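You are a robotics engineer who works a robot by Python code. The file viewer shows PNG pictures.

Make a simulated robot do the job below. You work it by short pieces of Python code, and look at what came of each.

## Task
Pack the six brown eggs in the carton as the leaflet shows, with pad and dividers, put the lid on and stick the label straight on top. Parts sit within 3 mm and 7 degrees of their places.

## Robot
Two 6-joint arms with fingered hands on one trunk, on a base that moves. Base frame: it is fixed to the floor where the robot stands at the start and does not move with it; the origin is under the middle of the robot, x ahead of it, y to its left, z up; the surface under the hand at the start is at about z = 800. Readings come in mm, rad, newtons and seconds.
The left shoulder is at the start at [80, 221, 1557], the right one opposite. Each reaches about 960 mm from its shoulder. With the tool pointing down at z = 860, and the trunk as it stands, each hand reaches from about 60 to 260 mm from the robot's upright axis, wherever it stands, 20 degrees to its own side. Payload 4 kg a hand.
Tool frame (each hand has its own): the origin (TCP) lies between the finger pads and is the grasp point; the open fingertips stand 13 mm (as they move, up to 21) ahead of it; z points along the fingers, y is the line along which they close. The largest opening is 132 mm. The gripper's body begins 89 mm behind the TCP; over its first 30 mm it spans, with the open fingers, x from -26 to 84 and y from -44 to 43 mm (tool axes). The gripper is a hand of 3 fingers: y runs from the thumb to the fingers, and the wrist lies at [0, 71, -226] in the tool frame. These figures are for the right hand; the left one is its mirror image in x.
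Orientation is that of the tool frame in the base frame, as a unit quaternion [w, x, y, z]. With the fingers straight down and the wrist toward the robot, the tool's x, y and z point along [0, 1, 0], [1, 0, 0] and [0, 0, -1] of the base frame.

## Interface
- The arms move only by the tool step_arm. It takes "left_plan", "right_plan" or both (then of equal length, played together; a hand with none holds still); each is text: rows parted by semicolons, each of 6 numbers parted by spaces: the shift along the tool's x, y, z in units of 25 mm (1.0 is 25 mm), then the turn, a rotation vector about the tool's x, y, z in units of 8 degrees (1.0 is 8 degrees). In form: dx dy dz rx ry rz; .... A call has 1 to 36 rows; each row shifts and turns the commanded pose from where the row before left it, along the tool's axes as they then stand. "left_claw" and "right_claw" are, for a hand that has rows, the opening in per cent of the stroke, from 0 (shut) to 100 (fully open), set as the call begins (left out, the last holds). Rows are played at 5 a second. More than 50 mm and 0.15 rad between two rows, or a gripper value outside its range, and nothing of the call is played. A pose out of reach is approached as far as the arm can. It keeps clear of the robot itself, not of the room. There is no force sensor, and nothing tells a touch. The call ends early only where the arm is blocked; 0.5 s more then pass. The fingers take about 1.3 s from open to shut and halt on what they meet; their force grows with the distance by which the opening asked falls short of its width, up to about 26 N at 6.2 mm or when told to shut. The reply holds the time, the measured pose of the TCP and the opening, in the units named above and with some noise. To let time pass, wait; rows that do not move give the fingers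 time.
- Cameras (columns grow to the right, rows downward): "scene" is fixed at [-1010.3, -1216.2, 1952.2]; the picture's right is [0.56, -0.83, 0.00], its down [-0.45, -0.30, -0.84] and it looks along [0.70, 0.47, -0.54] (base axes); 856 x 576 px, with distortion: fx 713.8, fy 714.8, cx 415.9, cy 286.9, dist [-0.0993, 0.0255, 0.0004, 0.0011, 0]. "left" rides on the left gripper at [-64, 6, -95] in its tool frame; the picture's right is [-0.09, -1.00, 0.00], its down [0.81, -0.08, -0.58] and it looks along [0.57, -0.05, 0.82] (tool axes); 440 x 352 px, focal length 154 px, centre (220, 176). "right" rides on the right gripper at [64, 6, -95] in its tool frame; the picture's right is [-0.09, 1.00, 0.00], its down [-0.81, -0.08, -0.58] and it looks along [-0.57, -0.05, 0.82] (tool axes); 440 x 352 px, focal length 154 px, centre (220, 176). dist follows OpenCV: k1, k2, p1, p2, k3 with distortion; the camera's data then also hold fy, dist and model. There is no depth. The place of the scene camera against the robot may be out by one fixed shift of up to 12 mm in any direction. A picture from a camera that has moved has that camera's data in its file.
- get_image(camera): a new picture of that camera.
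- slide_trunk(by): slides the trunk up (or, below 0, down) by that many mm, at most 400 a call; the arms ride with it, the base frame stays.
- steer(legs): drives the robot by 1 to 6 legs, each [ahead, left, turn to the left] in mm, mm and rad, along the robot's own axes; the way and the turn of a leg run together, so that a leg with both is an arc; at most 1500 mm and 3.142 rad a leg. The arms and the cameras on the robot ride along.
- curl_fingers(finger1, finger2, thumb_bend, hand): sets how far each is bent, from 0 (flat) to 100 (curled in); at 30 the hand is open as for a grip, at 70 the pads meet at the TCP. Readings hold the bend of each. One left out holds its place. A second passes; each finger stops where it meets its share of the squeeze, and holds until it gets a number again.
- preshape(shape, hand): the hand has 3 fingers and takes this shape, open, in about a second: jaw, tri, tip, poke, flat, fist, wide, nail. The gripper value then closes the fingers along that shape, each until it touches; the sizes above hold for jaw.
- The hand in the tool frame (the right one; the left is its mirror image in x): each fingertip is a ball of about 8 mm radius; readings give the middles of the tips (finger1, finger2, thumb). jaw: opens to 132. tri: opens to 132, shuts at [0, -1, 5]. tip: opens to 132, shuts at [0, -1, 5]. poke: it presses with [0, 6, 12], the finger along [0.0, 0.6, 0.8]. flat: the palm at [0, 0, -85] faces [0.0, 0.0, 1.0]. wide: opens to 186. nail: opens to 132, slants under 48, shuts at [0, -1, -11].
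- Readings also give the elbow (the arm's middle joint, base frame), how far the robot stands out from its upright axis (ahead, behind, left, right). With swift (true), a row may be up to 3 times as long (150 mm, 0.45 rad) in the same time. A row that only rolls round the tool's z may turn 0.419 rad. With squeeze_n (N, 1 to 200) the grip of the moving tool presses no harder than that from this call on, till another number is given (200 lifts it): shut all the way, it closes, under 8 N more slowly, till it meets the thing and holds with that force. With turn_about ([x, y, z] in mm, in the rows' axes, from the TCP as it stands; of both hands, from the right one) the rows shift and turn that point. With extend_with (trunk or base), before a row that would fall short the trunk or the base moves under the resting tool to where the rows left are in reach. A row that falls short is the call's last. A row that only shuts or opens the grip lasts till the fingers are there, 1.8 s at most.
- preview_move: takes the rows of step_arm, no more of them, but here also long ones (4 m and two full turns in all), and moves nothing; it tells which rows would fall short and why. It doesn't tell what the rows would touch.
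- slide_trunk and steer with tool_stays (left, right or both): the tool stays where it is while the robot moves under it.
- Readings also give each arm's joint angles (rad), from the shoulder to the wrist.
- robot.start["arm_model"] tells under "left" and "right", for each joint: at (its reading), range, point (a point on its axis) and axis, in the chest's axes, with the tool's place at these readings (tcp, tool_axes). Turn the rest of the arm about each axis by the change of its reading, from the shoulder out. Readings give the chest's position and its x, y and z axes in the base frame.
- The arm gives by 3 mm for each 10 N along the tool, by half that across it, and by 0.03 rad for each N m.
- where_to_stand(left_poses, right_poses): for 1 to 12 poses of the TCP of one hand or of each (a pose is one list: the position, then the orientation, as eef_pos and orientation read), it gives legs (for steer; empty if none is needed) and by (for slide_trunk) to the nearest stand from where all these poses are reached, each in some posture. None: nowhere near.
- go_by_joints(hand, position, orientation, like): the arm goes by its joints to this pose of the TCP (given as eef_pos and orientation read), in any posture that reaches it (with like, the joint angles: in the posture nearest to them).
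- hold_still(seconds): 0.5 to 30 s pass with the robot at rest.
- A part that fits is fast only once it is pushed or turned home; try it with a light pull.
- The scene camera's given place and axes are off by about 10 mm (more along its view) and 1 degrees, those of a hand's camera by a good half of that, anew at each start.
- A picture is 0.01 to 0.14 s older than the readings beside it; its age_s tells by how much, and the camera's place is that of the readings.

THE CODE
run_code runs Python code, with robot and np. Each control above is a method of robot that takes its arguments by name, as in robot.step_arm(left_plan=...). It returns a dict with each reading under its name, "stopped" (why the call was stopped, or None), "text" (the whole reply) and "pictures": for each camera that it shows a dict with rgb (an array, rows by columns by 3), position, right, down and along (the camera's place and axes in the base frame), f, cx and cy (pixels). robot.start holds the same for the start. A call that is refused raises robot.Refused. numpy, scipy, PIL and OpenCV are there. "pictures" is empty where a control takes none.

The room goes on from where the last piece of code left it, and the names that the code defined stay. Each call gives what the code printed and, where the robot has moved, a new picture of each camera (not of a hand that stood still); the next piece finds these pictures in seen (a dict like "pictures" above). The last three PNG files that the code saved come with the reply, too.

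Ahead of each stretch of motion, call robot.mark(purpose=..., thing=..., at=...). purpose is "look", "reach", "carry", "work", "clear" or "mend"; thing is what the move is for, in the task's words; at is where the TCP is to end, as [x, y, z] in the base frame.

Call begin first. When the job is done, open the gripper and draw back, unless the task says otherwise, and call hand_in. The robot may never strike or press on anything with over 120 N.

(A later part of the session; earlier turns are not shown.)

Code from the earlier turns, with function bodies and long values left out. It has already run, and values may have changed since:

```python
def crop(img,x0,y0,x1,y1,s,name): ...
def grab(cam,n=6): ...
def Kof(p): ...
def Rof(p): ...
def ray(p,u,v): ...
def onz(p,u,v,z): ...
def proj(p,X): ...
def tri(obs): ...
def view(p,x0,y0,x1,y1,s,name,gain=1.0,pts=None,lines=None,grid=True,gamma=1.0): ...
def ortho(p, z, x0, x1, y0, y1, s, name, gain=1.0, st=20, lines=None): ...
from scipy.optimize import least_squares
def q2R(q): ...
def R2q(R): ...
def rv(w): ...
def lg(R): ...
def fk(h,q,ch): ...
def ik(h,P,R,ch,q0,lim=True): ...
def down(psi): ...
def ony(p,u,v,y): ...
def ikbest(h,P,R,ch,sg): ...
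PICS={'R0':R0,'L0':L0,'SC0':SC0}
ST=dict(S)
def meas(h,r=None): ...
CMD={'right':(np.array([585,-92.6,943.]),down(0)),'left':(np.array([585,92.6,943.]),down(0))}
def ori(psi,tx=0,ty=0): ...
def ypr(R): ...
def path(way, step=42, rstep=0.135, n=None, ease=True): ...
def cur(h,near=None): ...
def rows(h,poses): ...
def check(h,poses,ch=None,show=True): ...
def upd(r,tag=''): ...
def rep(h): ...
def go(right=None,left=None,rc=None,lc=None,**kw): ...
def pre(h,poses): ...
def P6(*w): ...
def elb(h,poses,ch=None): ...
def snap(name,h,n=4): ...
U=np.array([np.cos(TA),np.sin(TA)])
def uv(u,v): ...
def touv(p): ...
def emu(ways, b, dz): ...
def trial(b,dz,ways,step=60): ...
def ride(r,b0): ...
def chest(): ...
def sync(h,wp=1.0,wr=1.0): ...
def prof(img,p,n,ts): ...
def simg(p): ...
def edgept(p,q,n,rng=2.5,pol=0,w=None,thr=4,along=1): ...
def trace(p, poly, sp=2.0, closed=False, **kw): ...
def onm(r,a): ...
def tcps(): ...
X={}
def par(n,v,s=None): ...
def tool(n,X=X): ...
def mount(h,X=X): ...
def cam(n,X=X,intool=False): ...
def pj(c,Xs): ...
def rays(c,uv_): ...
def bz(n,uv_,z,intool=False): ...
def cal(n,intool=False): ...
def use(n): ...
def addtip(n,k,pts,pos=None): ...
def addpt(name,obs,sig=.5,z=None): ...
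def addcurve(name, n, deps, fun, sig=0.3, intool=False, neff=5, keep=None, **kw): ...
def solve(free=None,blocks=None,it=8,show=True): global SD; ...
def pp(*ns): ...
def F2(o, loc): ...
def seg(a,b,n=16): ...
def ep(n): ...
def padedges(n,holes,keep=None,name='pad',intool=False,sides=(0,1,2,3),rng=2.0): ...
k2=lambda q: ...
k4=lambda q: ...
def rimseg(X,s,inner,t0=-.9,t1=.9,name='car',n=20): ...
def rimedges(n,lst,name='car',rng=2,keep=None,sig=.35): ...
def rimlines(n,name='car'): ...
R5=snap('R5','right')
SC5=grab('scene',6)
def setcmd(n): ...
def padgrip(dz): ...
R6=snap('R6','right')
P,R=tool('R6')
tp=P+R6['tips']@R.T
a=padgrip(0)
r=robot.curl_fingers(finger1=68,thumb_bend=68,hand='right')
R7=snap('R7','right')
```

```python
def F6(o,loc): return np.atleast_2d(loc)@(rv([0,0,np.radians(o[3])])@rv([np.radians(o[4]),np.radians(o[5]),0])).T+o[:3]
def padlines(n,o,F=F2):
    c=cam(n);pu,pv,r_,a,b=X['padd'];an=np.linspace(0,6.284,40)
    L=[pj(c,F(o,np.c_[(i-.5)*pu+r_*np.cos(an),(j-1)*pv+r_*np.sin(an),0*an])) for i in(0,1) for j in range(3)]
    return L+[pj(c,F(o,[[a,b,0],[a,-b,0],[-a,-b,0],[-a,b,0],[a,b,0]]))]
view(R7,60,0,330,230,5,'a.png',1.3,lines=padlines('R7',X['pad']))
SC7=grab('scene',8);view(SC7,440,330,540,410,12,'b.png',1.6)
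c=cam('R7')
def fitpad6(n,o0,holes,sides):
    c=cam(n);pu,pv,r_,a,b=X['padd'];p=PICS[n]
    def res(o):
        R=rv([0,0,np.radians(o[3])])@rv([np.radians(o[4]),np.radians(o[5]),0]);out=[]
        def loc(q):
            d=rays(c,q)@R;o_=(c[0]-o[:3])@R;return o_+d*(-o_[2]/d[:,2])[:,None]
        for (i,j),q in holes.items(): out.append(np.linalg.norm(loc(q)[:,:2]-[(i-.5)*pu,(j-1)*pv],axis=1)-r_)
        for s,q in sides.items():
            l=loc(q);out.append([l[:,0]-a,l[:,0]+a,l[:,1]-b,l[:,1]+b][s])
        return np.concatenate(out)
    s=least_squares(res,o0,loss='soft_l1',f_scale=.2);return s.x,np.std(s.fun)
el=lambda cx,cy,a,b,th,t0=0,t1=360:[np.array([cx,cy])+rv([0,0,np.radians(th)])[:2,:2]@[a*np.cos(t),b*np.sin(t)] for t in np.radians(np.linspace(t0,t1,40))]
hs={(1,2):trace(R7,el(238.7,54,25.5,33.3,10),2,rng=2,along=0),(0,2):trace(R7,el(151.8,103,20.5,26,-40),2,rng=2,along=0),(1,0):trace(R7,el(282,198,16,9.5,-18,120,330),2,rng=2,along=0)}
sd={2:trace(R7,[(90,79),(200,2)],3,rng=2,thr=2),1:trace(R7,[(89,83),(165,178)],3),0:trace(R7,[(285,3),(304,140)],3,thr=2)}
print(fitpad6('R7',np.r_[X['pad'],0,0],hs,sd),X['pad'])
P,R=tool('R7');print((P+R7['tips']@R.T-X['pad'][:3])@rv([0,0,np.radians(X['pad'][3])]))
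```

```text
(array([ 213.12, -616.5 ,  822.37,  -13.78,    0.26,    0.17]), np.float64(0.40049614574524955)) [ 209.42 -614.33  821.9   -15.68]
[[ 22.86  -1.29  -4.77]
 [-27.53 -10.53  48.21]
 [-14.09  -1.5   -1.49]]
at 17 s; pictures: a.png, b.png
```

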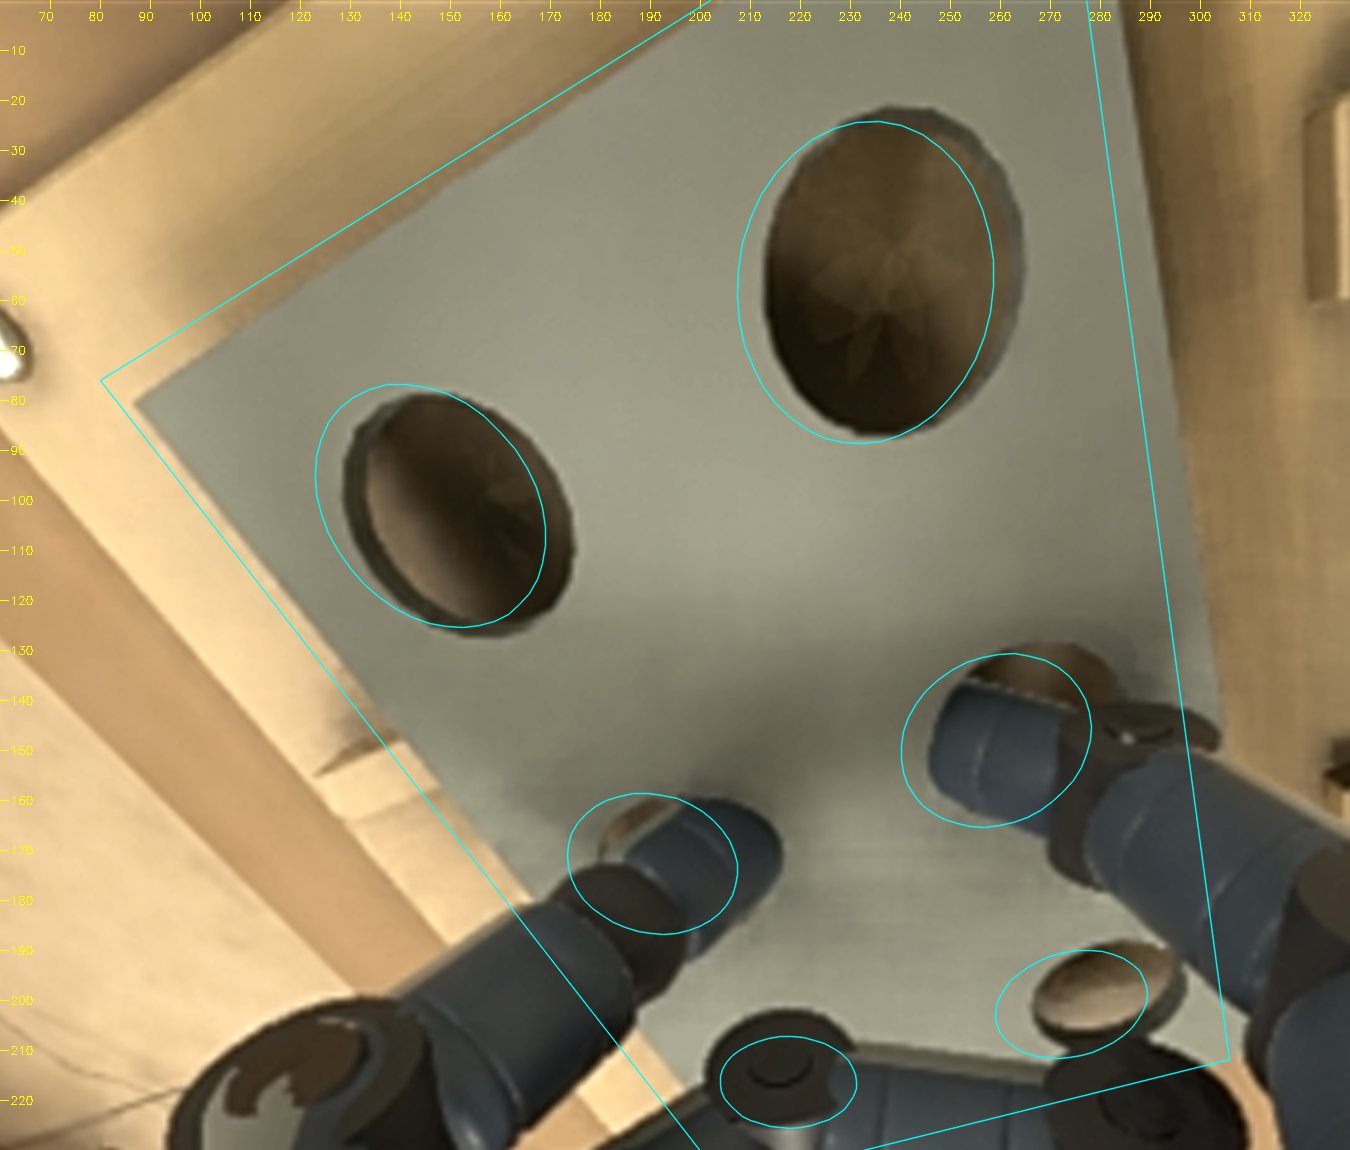

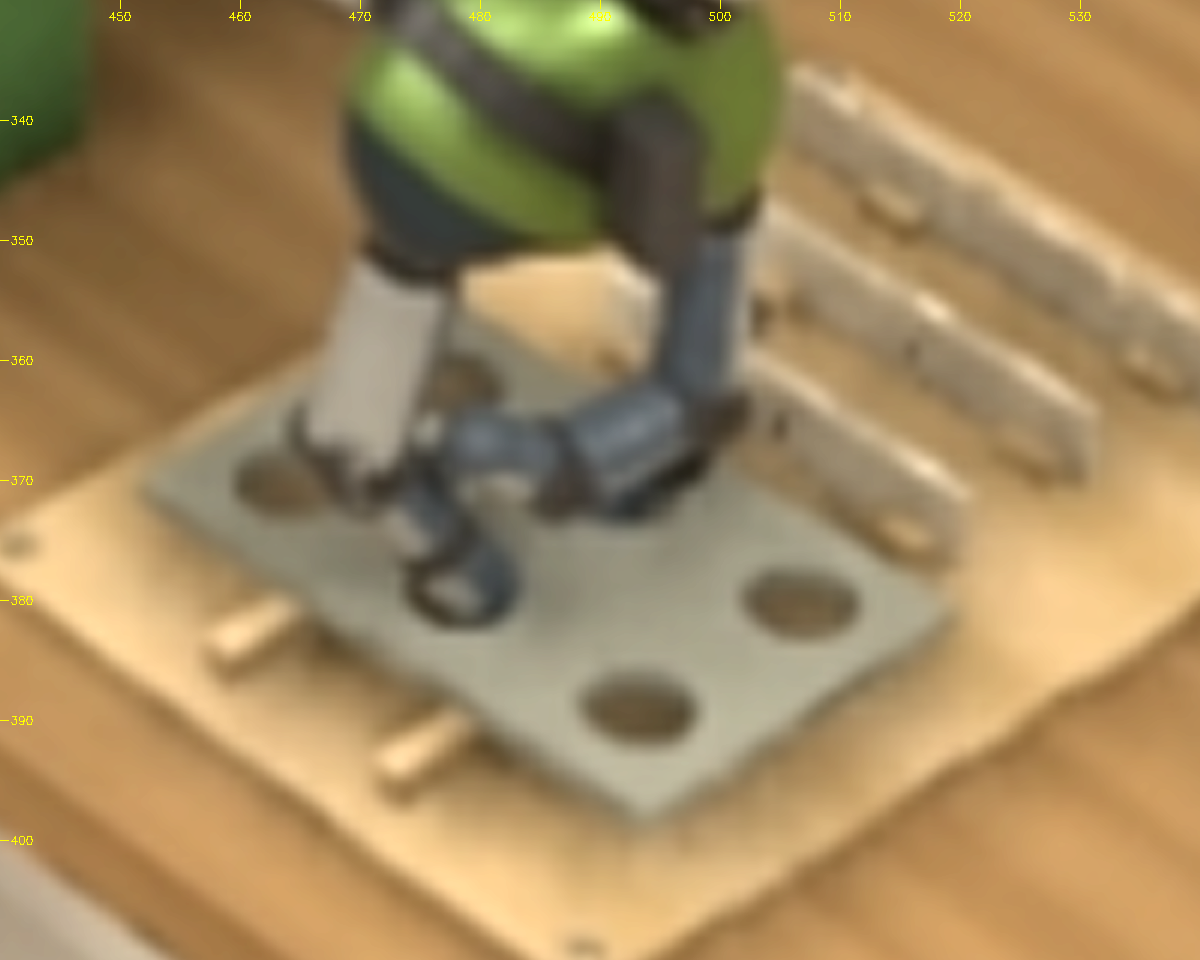

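```python
robot.mark(purpose='carry',thing='pad',at=[660,-44,822])
c0=cur('right')
r=go(path([c0,c0[:2]+[850]+c0[3:],[c0[0]+8,c0[1]+20,885,-22,0,0]],step=22))
print(ST['right_fingertips'])
R8=snap('R8','right');use('R8')
P7,Q7=tool('R7');o7=np.array([213.12,-616.5,822.37,-13.78,.26,.17])
def R6of(o): return rv([0,0,np.radians(o[3])])@rv([np.radians(o[4]),np.radians(o[5]),0])
def to6(P,R):
    ps=np.arctan2(R[1,0],R[0,0]);w=lg(rv([0,0,-ps])@R);return np.r_[P,np.degrees(ps+w[2]),np.degrees(w[:2])]
G=(Q7.T@(o7[:3]-P7),Q7.T@R6of(o7))
P,R=tool('R8');o8=to6(P+R@G[0],R@G[1])
view(R8,60,0,330,260,4,'a.png',1.3,lines=padlines('R8',o8,F6))
```

```text
right t 18.2 meas [ 213.3 -599.7  885.9] [-22.27   0.19   0.13] | meas-cmd [-0.83 -0.36  0.9 ] [ 0.19  0.13 -0.27] | w 21.3 bend [58.0, 100.0, 69.0] q [1.072, -0.007, 0.0, 1.482, -0.579, -1.883, -1.005] chest [169.4, -32.4, 1556.4] stopped None
[[12.3, 25.9, 8.9], [-12.1, -22.3, -44.2], [-0.1, -8.0, 3.6]]
at 18 s; pictures: scene, right, a.png
```

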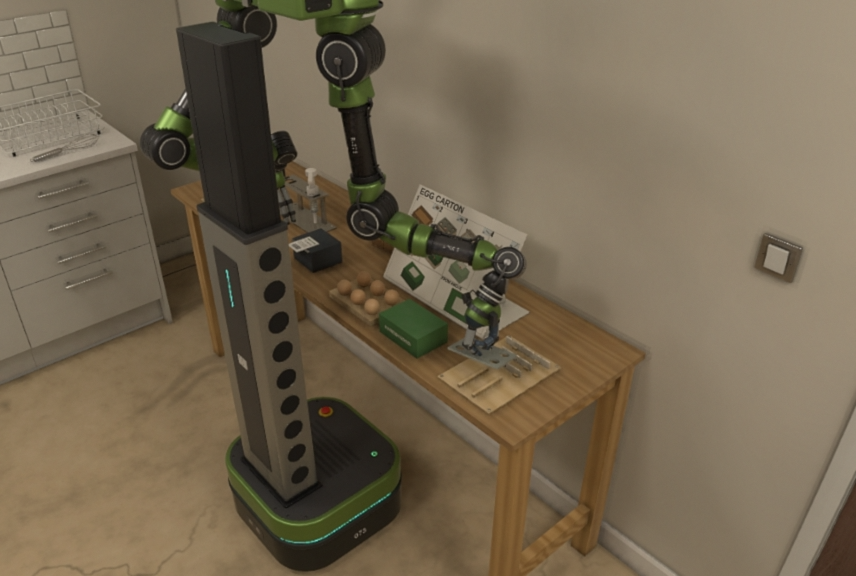

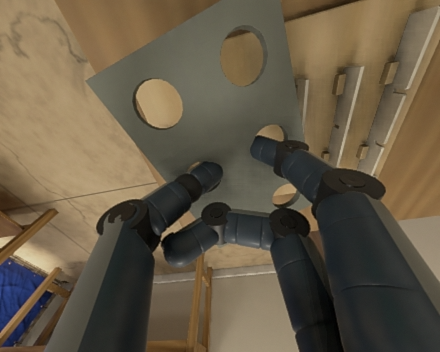

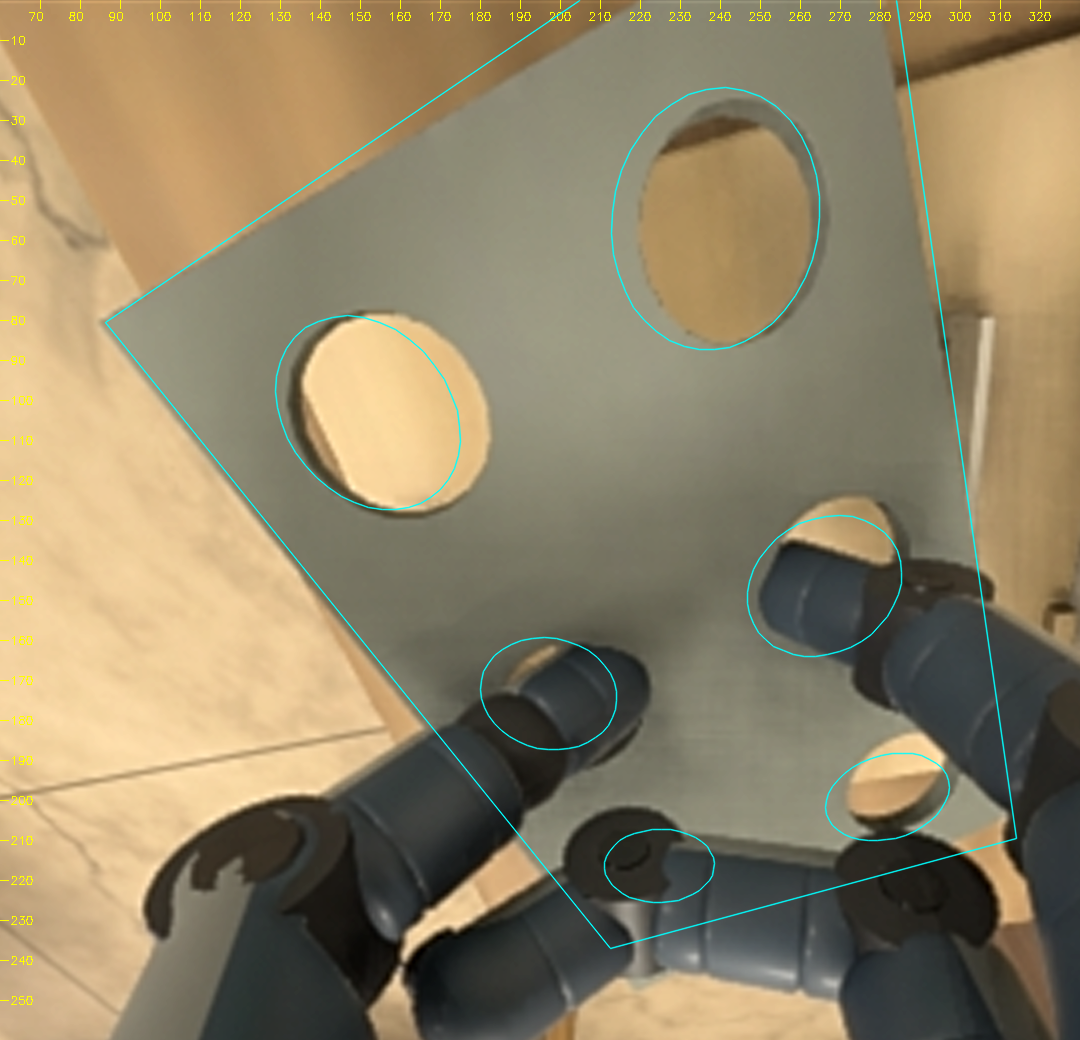

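```python
def autopad(n,o,passes=(9,4,2)):
    c=cam(n);pu,pv,r_,a,b=X['padd'];p=PICS[n]
    for g in passes:
        hs={};sd={}
        for (i,j) in((0,2),(1,2)):
            R=R6of(o);l=(c[0]-o[:3])@R-[(i-.5)*pu,(j-1)*pv,0];a0=np.arctan2(l[1],l[0]);an=a0+np.linspace(-1.7,1.7,30)
            hs[i,j]=trace(p,pj(c,F6(o,np.c_[(i-.5)*pu+r_*np.cos(an),(j-1)*pv+r_*np.sin(an),0*an])),2,rng=g,along=0,thr=2)
        for s,(A,B) in {0:([a,b-3,0],[a,10,0]),1:([-a,b-3,0],[-a,12,0]),2:([-a+3,b,0],[a-3,b,0])}.items():
            sd[s]=trace(p,pj(c,F6(o,[A,B])),3,rng=g,thr=2)
        sd={k:v for k,v in sd.items() if len(v)>2}
        o,e=fitpad6(n,o,hs,sd)
    return o,e,np.vstack(list(hs.values())+list(sd.values()))
o8,e,pts=autopad('R8',o8);print(o8,e)
view(R8,60,0,330,260,4,'a.png',1.3,lines=padlines('R8',o8,F6),pts=pts)
P,R=tool('R8');G=(R.T@(o8[:3]-P),R.T@R6of(o8));print(G[0],((P+R8['tips']@R.T)-o8[:3])@R6of(o8))
def holdpose(G,Pobj,Robj):
    R=Robj@G[1].T;P=np.array(Pobj)-R@G[0];a=ypr(R);return list(P)+list(a)
tgt=holdpose(G,list(X['car'][:2])+[850],rv([0,0,np.radians(X['car'][3]+180)]));print(tgt)
```

```text
[ 224.97 -597.96  882.07   -2.91   -1.31   11.88] 0.19974373166980178
[6.44 9.55 3.61] [[ 18.08   0.22  -1.65]
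 [-45.11  -8.1   39.28]
 [-18.34  -0.32  -3.8 ]]
[np.float64(674.0367102317323), np.float64(-42.01356227639795), np.float64(851.1989443802845), np.float64(154.01620826501943), np.float64(-10.533418223903267), np.float64(5.3376290556294785)]
at 18 s; pictures: a.png
```

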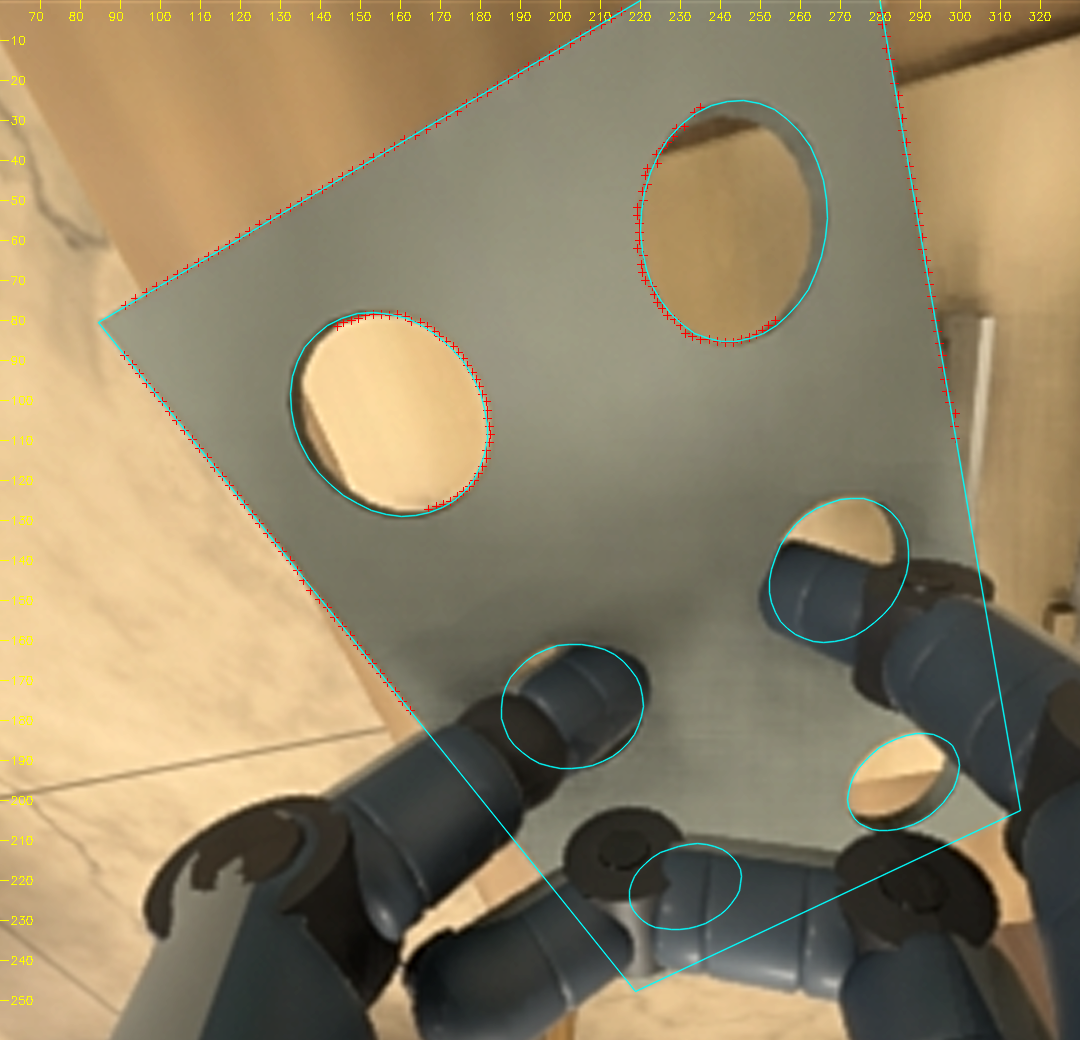

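```python
addpt('lfBL',[('R0',149,143.5),('R1',192,125.5),('SC0',383,276.7)],1.2)
addpt('lfBR',[('R1',187,278),('SC0',483,338)],1.2);addpt('lfTR',[('R1',299,347),('SC0',527,234)],1.2)
addpt('trayS1',[('R0',53.5,123.5),('R1',105.2,111.8),('L3',70.5,133.3),('L4',47.5,137.7)],.6)
addpt('lab1',[('L0',361,152),('L1',293.3,114.5),('L3',164.7,142),('L4',144,175.5),('L2',159,237.3),('SC0',319,243.3)],.7)
addpt('lab2',[('L0',406.5,175),('L1',385.7,147.7),('L3',142,71),('L4',136.3,121),('L2',155.7,211),('SC0',296.7,251.7)],.7)
addpt('lab3',[('L0',364,206.5),('L3',197.7,64),('L4',187.3,128.3),('L2',188.5,213.3),('SC0',287.7,244.5)],.7)
addpt('lab4',[('L1',270.3,163),('L3',209,137.5),('L4',186,180.7),('L2',187.5,239)],.7)
solve();pp('mright','mleft','mscene','lfBL','lfBR','lfTR','trayS1','lab1','lab2','lab3','lab4','car','card','pad')
LF=[X['lfBL'].copy(),X['lfBR']-X['lfBL'],X['lfTR']-X['lfBR']];print(touv(LF[0]),touv(LF[0]+LF[2]),LF[0]+LF[2])
def dleaf(Pw):
    Pw=np.atleast_2d(Pw);d=Pw-LF[0];s=np.clip(d@LF[1]/(LF[1]@LF[1]),0,1);t=np.clip(d@LF[2]/(LF[2]@LF[2]),0,1)
    return np.linalg.norm(d-s[:,None]*LF[1]-t[:,None]*LF[2],axis=1)
HB=np.array([[0,0,0,22],[0,55,-45,25],[0,-55,-45,18],[0,0,-115,48],[72,6,-100,24],[0,35,-175,45],[0,71,-226,60]],float)
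def clear(h,poses,extra=None,ch=None):
    q=np.array(ST[h+'_joint angles']);ch=ch or chest();m=[]
    for p,r in poses:
        q,e=ik(h,p,r,ch,q,False);J=fk(h,q,ch)[2]
        B=HB*([1,1,1,1] if h=='right' else [-1,1,1,1]);pts=p+B[:,:3]@r.T;rad=B[:,3]
        pts=np.vstack([pts,np.linspace(J[3],J[5],6)]);rad=np.r_[rad,[75,55,55,55,55,55]]
        if extra is not None: pts=np.vstack([pts,p+extra@r.T]);rad=np.r_[rad,np.zeros(len(extra))]
        m.append([(dleaf(pts)-rad).min(),(772-(pts[:,:2]@U)-rad).min()])
    m=np.array(m);print('leaflet gap',m[:,0].round().astype(int).tolist(),'wall gap',m[:,1].min().round())
a,b=X['padd'][3:5];padpts=G[0]+np.vstack([seg([a,b,0],[a,-b,0],8),seg([-a,b,0],[-a,-b,0],8),seg([a,b,0],[-a,b,0],6),seg([a,-b,0],[-a,-b,0],6)])@G[1].T
tgt=holdpose(G,list(X['car'][:2])+[846],rv([0,0,np.radians(X['car'][3]+180)]))
pr=path([cur('right'),uv(405,-400)+[918,35,0,0],uv(420,-150)+[915,100,0,0],uv(465,95)+[915,138,-3,2],[635,-25,885,152,-9,5],tgt])
check('right',pr+[P6(*(tgt[:2]+[818]+tgt[3:]))]);clear('right',pr,padpts);pre('right',pr)
print('far edge u',[touv(x) for x in bz('R0',[(421,0),(350,128)],800)],[touv(x) for x in bz('L0',[(18,0),(66,185)],800)])
```

```text
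rms 0.3 {}
mright [-7.27 -2.14  9.97  5.89 -4.77  0.83] +- [0.42 0.41 0.51 2.08 2.16 1.72]
mleft [-3.12  1.01  4.8  -1.05 -3.09  4.99] +- [0.49 0.6  0.57 2.94 2.53 1.96]
mscene [  0.16 -14.04   0.71  -3.55  -0.2    3.1 ] +- [ 8.56  5.95 10.92  5.16  4.22  4.09]
lfBL [ 470.58 -120.15  804.06] +- [1.49 1.5  2.51]
lfBR [ 362.74 -527.91  806.58] +- [2.8  3.4  2.92]
lfTR [ 506.89 -563.93 1066.27] +- [2.61 3.67 1.94]
trayS1 [362.86 -74.49 820.45] +- [0.65 0.77 1.11]
lab1 [426.57  89.44 876.35] +- [0.58 0.56 0.91]
lab2 [349.64 114.56 875.34] +- [0.55 0.56 0.93]
lab3 [368.19 172.16 874.83] +- [0.62 0.62 1.14]
lab4 [445.13 148.22 876.82] +- [0.86 0.65 1.5 ]
car [661.99 -43.77 829.25  -6.15] +- [0.66 0.53 0.89 0.15]
card [50.2  74.29  3.19] +- [0.26 0.3  0.12]
pad [ 209.29 -614.25  821.87  -15.65] +- [0.41 0.45 0.73 0.14]
[485.68   0.65] [634.25   1.61] [ 614.73 -156.17 1063.76]
right 30 0.14/5 0.17/5 0.20/5 0.23/5 0.27/5 0.30/5 0.34/5 0.38/5 0.42/5 0.45/5 0.47/5 0.47/5 0.46/5 0.42/5 0.38/5 0.34/5 0.31/5 0.28/5 0.26/5 0.25/5 0.27/5 0.31/5 0.41/5 0.51/5 0.60/5 0.70/5 0.82/5 0.59/3 0.40/3 0.18/3X [-0.75  0.7   0.    0.21 -0.69 -0.75 -1.75]
leaflet gap [110, 108, 101, 88, 68, 50, 46, 45, 46, 49, 54, 57, 54, 53, 52, 52, 52, 53, 56, 65, 69, 64, 54, 31, 41, 39, 49, 69, 77] wall gap 29.0
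right hand would fall short: row 10, 11, 12, 13, 14, 15, 28, 29 (row 10: the arm would meet the robot's body; short by 6.0 mm and 0.035 rad; another posture of the arm reaches the last pose; with extend_with the robot looks for a place from which the rows are in reach)
right fingertips at the last pose, as now bent (base frame): [[645.0, -43.0, 845.0], [709.0, -42.0, 886.0], [681.0, -47.0, 843.0]]
far edge u [array([768.42, 198.17]), array([779.26,  70.09])] [array([779.  , 187.17]), array([782.67, 443.77])]
at 18 s; pictures: scene
```

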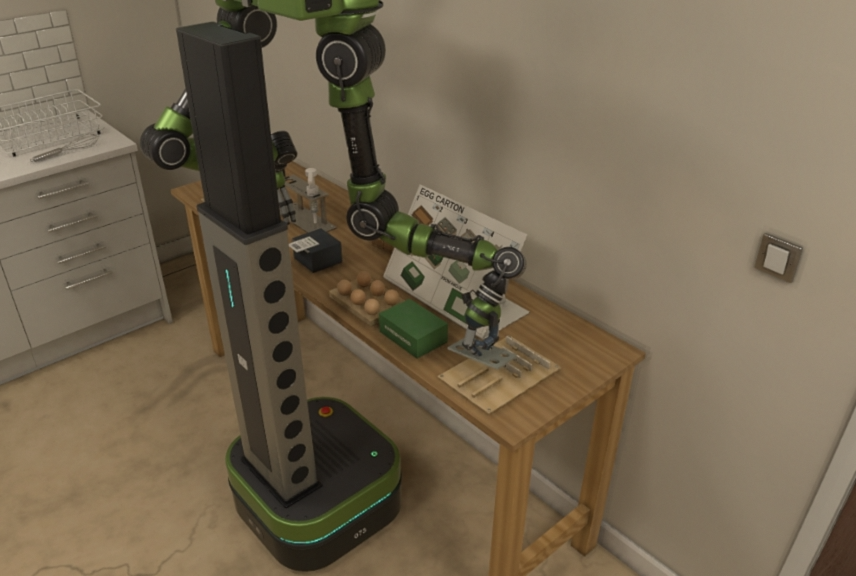

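```python
tg2=tgt[:2]+[tgt[2]+55]+tgt[3:]
pr=path([cur('right'),uv(425,-410)+[925,10,0,0],uv(440,-290)+[930,48,0,0],uv(430,-130)+[925,100,0,0],uv(470,100)+[920,138,-3,2],[625,-10,910,151,-8,4],tg2])
check('right',pr);clear('right',pr,padpts);pre('right',pr)
ch=chest();ch[2]-=55;check('right',[P6(*tgt),P6(*(tgt[:2]+[818]+tgt[3:]))],ch)
q=check('right',pr,show=False);q,e=ik('right',*P6(*(tgt[:2]+[818]+tgt[3:])),ch,q,False);print(q,e)
```

```text
right 28 0.11/5 0.09/5 0.08/5 0.08/5 0.10/5 0.12/5 0.14/5 0.16/5 0.18/5 0.19/5 0.21/5 0.23/5 0.24/5 0.25/5 0.26/5 0.26/5 0.25/5 0.24/5 0.23/5 0.25/5 0.28/5 0.35/5 0.46/5 0.55/5 0.64/5 0.73/5 0.82/5 0.84/3 [-0.75  0.48  0.    0.88 -0.5  -1.16 -2.08]
leaflet gap [103, 88, 67, 41, 25, 22, 21, 22, 25, 31, 38, 42, 42, 43, 44, 47, 50, 53, 56, 70, 62, 66, 42, 49, 58, 56, 55, 58] wall gap 29.0
every row is in reach
right fingertips at the last pose, as now bent (base frame): [[646.0, -44.0, 900.0], [709.0, -43.0, 941.0], [682.0, -48.0, 898.0]]
right 2 0.84/3! 0.66/3 [-0.75  0.54  0.    0.7  -0.53 -1.05 -2.01]
[-0.75  0.54  0.    0.7  -0.53 -1.05 -2.01] 1.6288596065439245e-13
at 18 s; pictures: scene
```

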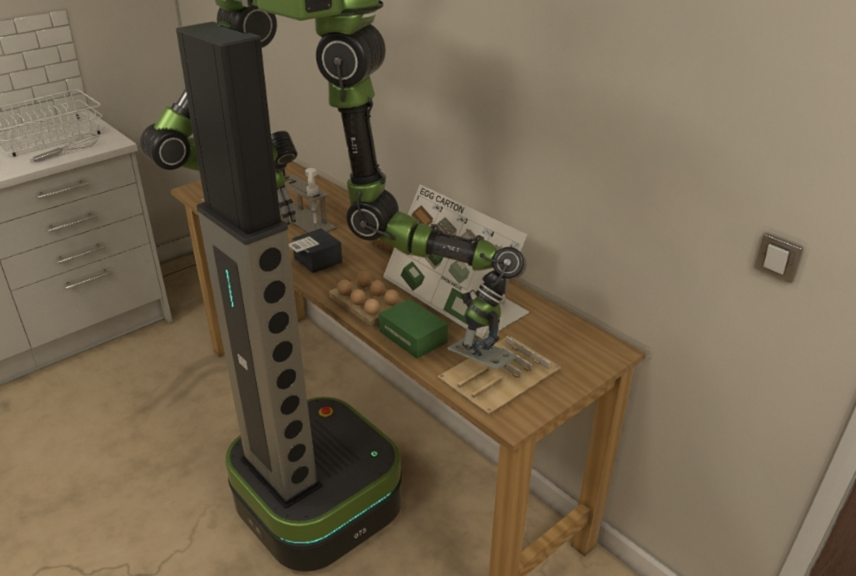

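```python
pr=path([cur('right'),uv(420,-410)+[932,10,0,0],uv(439,-290)+[935,48,0,0],uv(430,-130)+[925,100,0,0],uv(470,100)+[920,138,-3,2],[625,-10,910,151,-8,4],tg2])
t=robot.preview_move(right_plan=rows('right',pr))['text'];print(t);clear('right',pr,padpts)
def trunk(by):
    r=robot.slide_trunk(by=by)
    for h in CMD: CMD[h]=(CMD[h][0]+[0,0,by],CMD[h][1])
    upd(r);rep('right');return r
if 'every row' in t:
    r=go(pr);print(ST['right_fingertips'])
    R9=snap('R9','right');use('R9')
    P,R=tool('R9');o9,e,pts=autopad('R9',to6(P+R@G[0],R@G[1]));print(o9,e)
    view(R9,60,0,330,260,4,'a.png',1.5,lines=padlines('R9',o9,F6)+rimlines('R9'))
```

```text
every row is in reach
right fingertips at the last pose, as now bent (base frame): [[646.0, -44.0, 900.0], [709.0, -43.0, 941.0], [682.0, -48.0, 898.0]]
leaflet gap [105, 92, 73, 47, 33, 28, 26, 26, 29, 34, 41, 45, 44, 44, 45, 47, 50, 53, 56, 70, 62, 66, 42, 49, 58, 56, 55, 58] wall gap 29.0
right t 25.0 meas [674.4 -46.4 904. ] [153.92 -10.55   5.62] | meas-cmd [ 0.52 -4.35  1.8 ] [-0.25  0.14 -0.08] | w 21.3 bend [58.0, 100.0, 69.0] q [-0.749, 0.463, 0.0, 0.923, -0.499, -1.176, -2.091] chest [169.4, -30.7, 1556.4] stopped None
[[12.3, 25.9, 8.9], [-12.1, -22.3, -44.2], [-0.1, -8.0, 3.6]]
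[662.75 -47.72 902.93 173.85   0.25   0.29] 0.11769161431145059
at 25 s; pictures: scene, right, a.png
```

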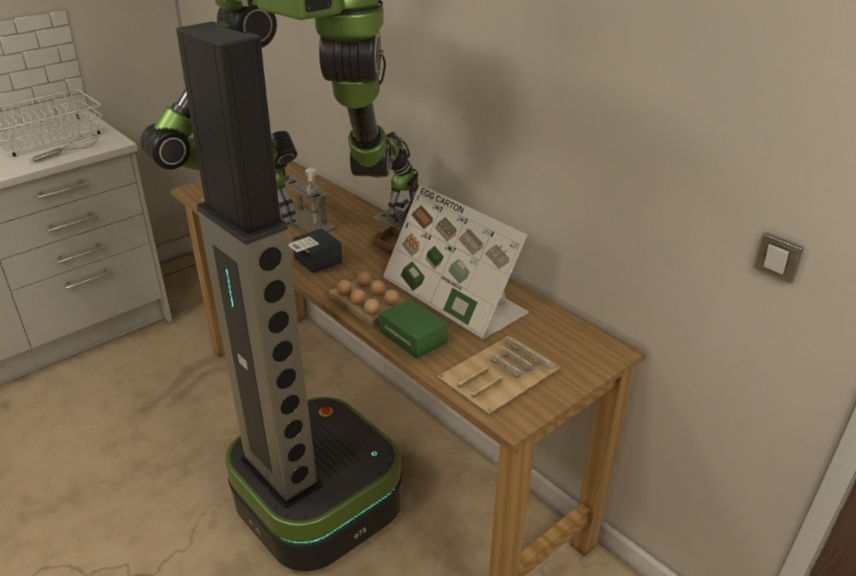

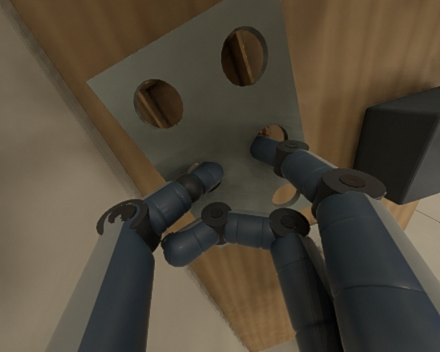

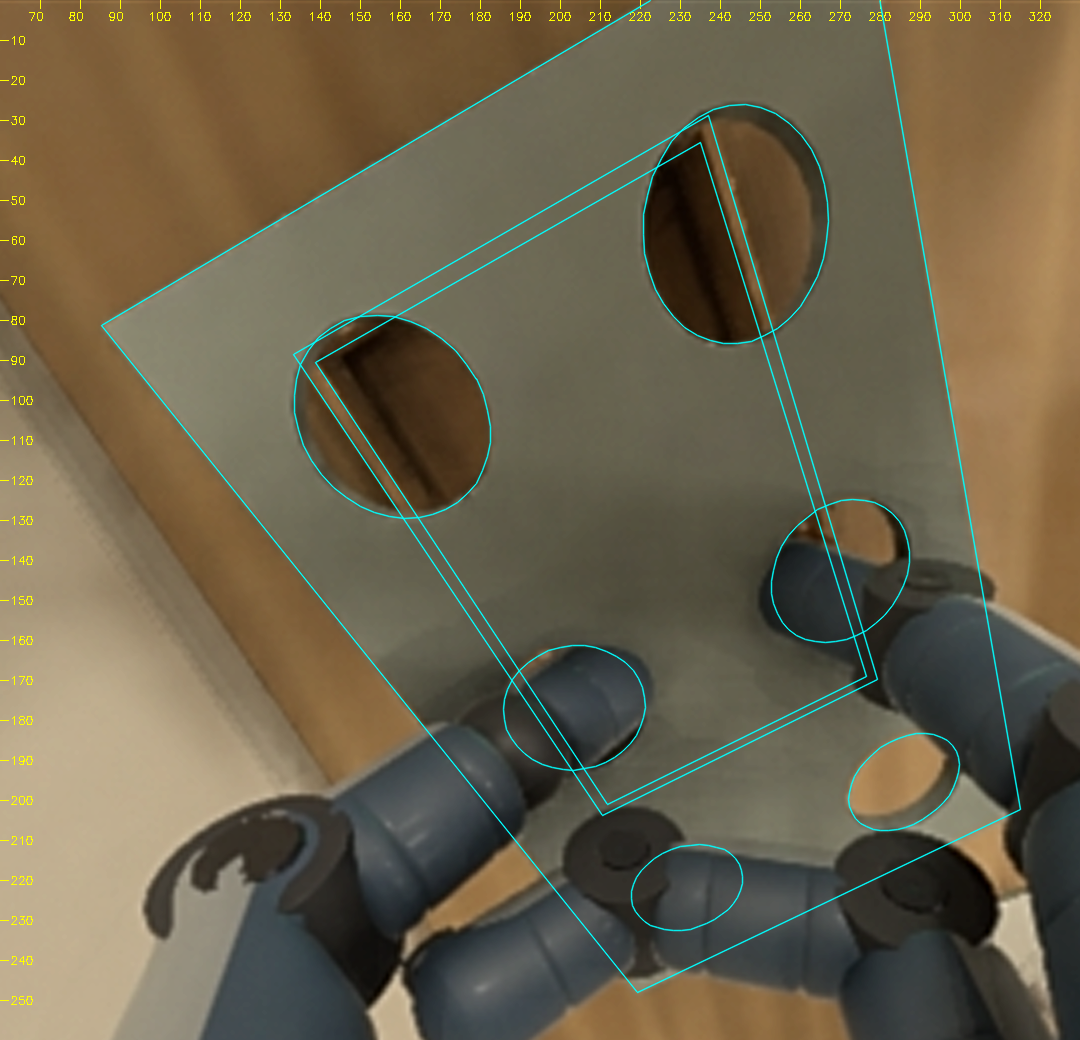

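```python
def inhole(n,o,m=2.2):
    c=cam(n);R=R6of(o);o_=(c[0]-o[:3])@R
    def f(q):
        d=rays(c,q)[0]@R;l=o_+d*(-o_[2]/d[2]);l2=o_+d*((-3.5-o_[2])/d[2])
        return any(max(np.hypot(*(x[:2]-[(i-.5)*48.5,48.5])) for x in(l,l2))<11.75-m for i in(0,1))
    return f
kp=inhole('R9',o9,1.2)
def rimedges(n,lst,name='car',rng=2,keep=None,sig=.35,N=20,t0=-.9,t1=.9,thr=2.5):
    for s,inner in lst:
        c=cam(n);q=pj(c,rimseg(X,s,inner,name=name));q2=pj(c,rimseg(X,s,1-inner,name=name));t=q[11]-q[9];pol=np.sign(np.array([-t[1],t[0]])@(q2[10]-q[10]))
        addcurve(f'{name}rim{s}{inner}',n,[name,'card'],lambda X,s=s,inner=inner:rimseg(X,s,inner,t0,t1,name,N),rng=rng,pol=pol,keep=keep,thr=thr,sig=sig)
rimedges('R9',[(0,0),(0,1),(1,1),(1,0),(3,1)],rng=2,keep=kp,N=90,t0=-.93,t1=.93,thr=2)
solve();pp('car','card','dR9','mright')
view(R9,125,20,285,145,8,'a.png',2.4,lines=rimlines('R9'),pts=ep('R9'))
P,R=tool('R9');o9,e,pts=autopad('R9',to6(P+R@G[0],R@G[1]),(2,1.5));print(o9,e)
L5=snap('L5','left');view(L5,110,170,210,270,9,'b.png',1.8)
```

```text
rms 0.3 {}
car [661.59 -43.44 830.05  -6.04] +- [0.4  0.37 0.75 0.13]
card [50.07 74.02  3.13] +- [0.22 0.25 0.09]
dR9 [ 0.15 -0.24 -0.5   0.01 -0.12 -0.31] +- [0.45 0.45 0.41 0.9  0.9  0.88]
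mright [-7.24 -2.3   9.97  5.87 -4.67  1.16] +- [0.42 0.39 0.5  2.02 2.07 1.69]
[662.97 -48.08 902.44 173.81   0.22   0.26] 0.11913714166382186
at 25 s; pictures: a.png, b.png
```

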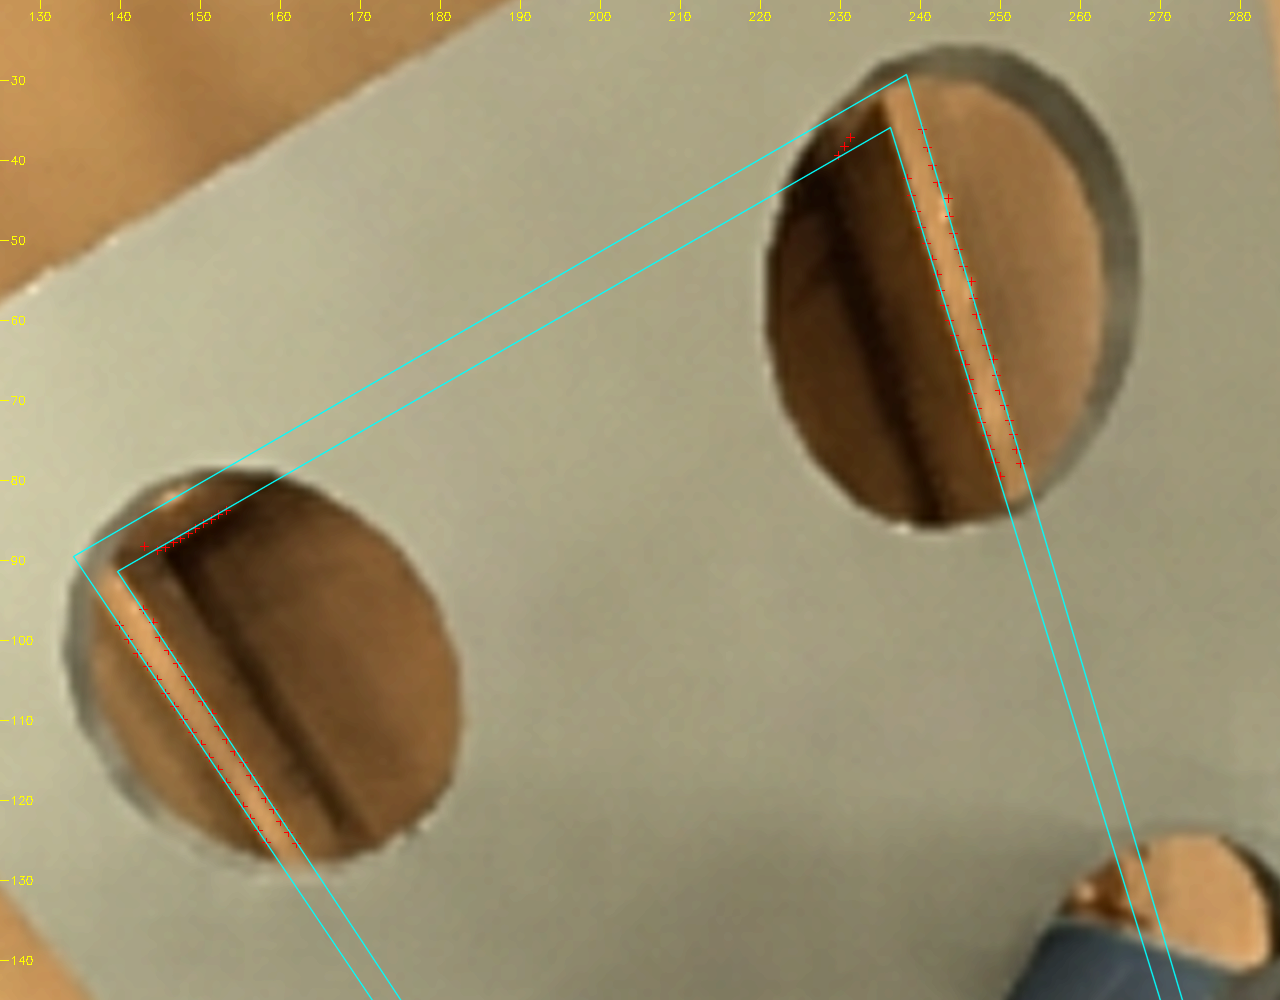

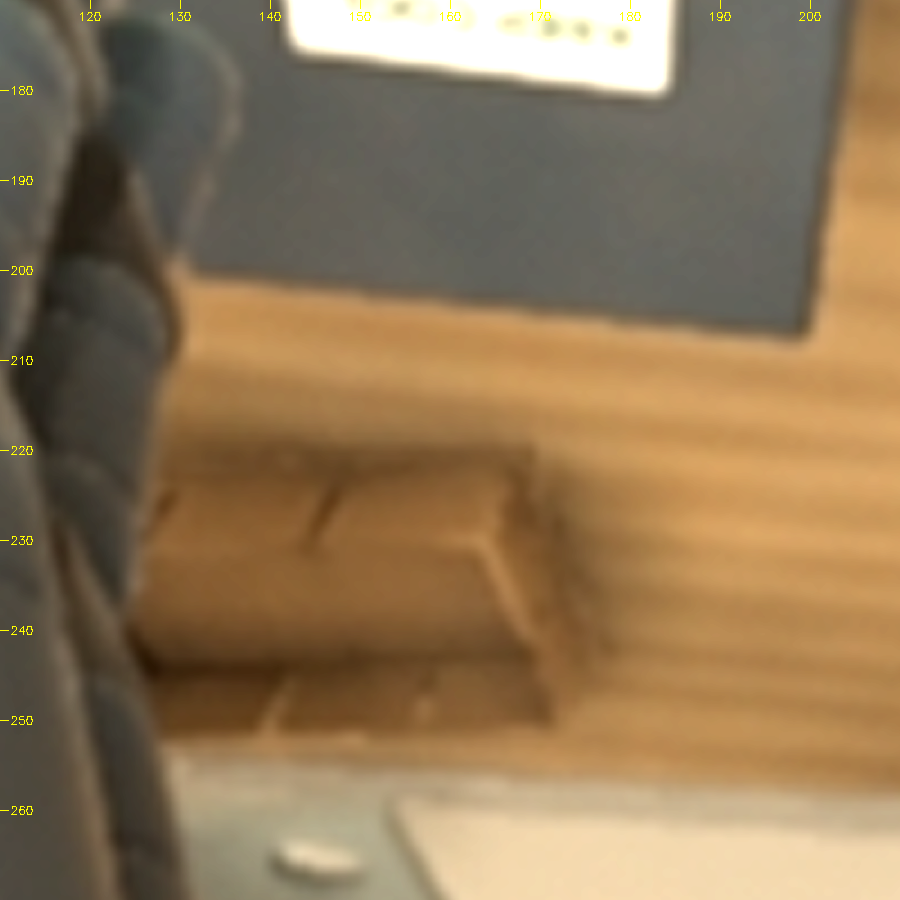

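```python
R9b=grab('right',12);PICS['R9']['rgb']=R9b['rgb'];PICS['R9'].pop('_s',None)
view(R9,128,72,188,135,16,'a.png',2.6,gamma=.75);view(R9,215,20,275,90,14,'b.png',2.6,gamma=.75)
c=cam('R9');o=X['car']
sl=[pj(c,F2(o,[[-47,s*24.25,0],[-50,s*24.25,0]])) for s in(-1,1)]
view(R9,250,118,295,150,18,'c.png',2.6,gamma=.75,lines=sl+rimlines('R9'))
def locc(n,q,z,name='car'): return (bz(n,q,X[name][2]+z)-X[name][:3])@rv([0,0,np.radians(X[name][3])])
print('R0 slots',locc('R0',[(246.5,38),(242.3,94),(347,40),(327,95.3),(274.5,136)],0));print('L0 slots',locc('L0',[(196.2,11.8),(145.5,63.5)],0))
print('cam',(c[0]-o[:3])@rv([0,0,np.radians(o[3])]))
```

```text
R0 slots [[-48.55  24.39   0.  ]
 [-48.07 -23.58   0.  ]
 [ 48.66  23.85   0.  ]
 [ 48.78 -23.91   0.  ]
 [ -0.9  -72.48   0.  ]]
L0 slots [[-48.22  24.46   0.  ]
 [  0.46  73.14   0.  ]]
cam [  9.22 -51.53 162.98]
at 25 s; pictures: a.png, b.png, c.png
```

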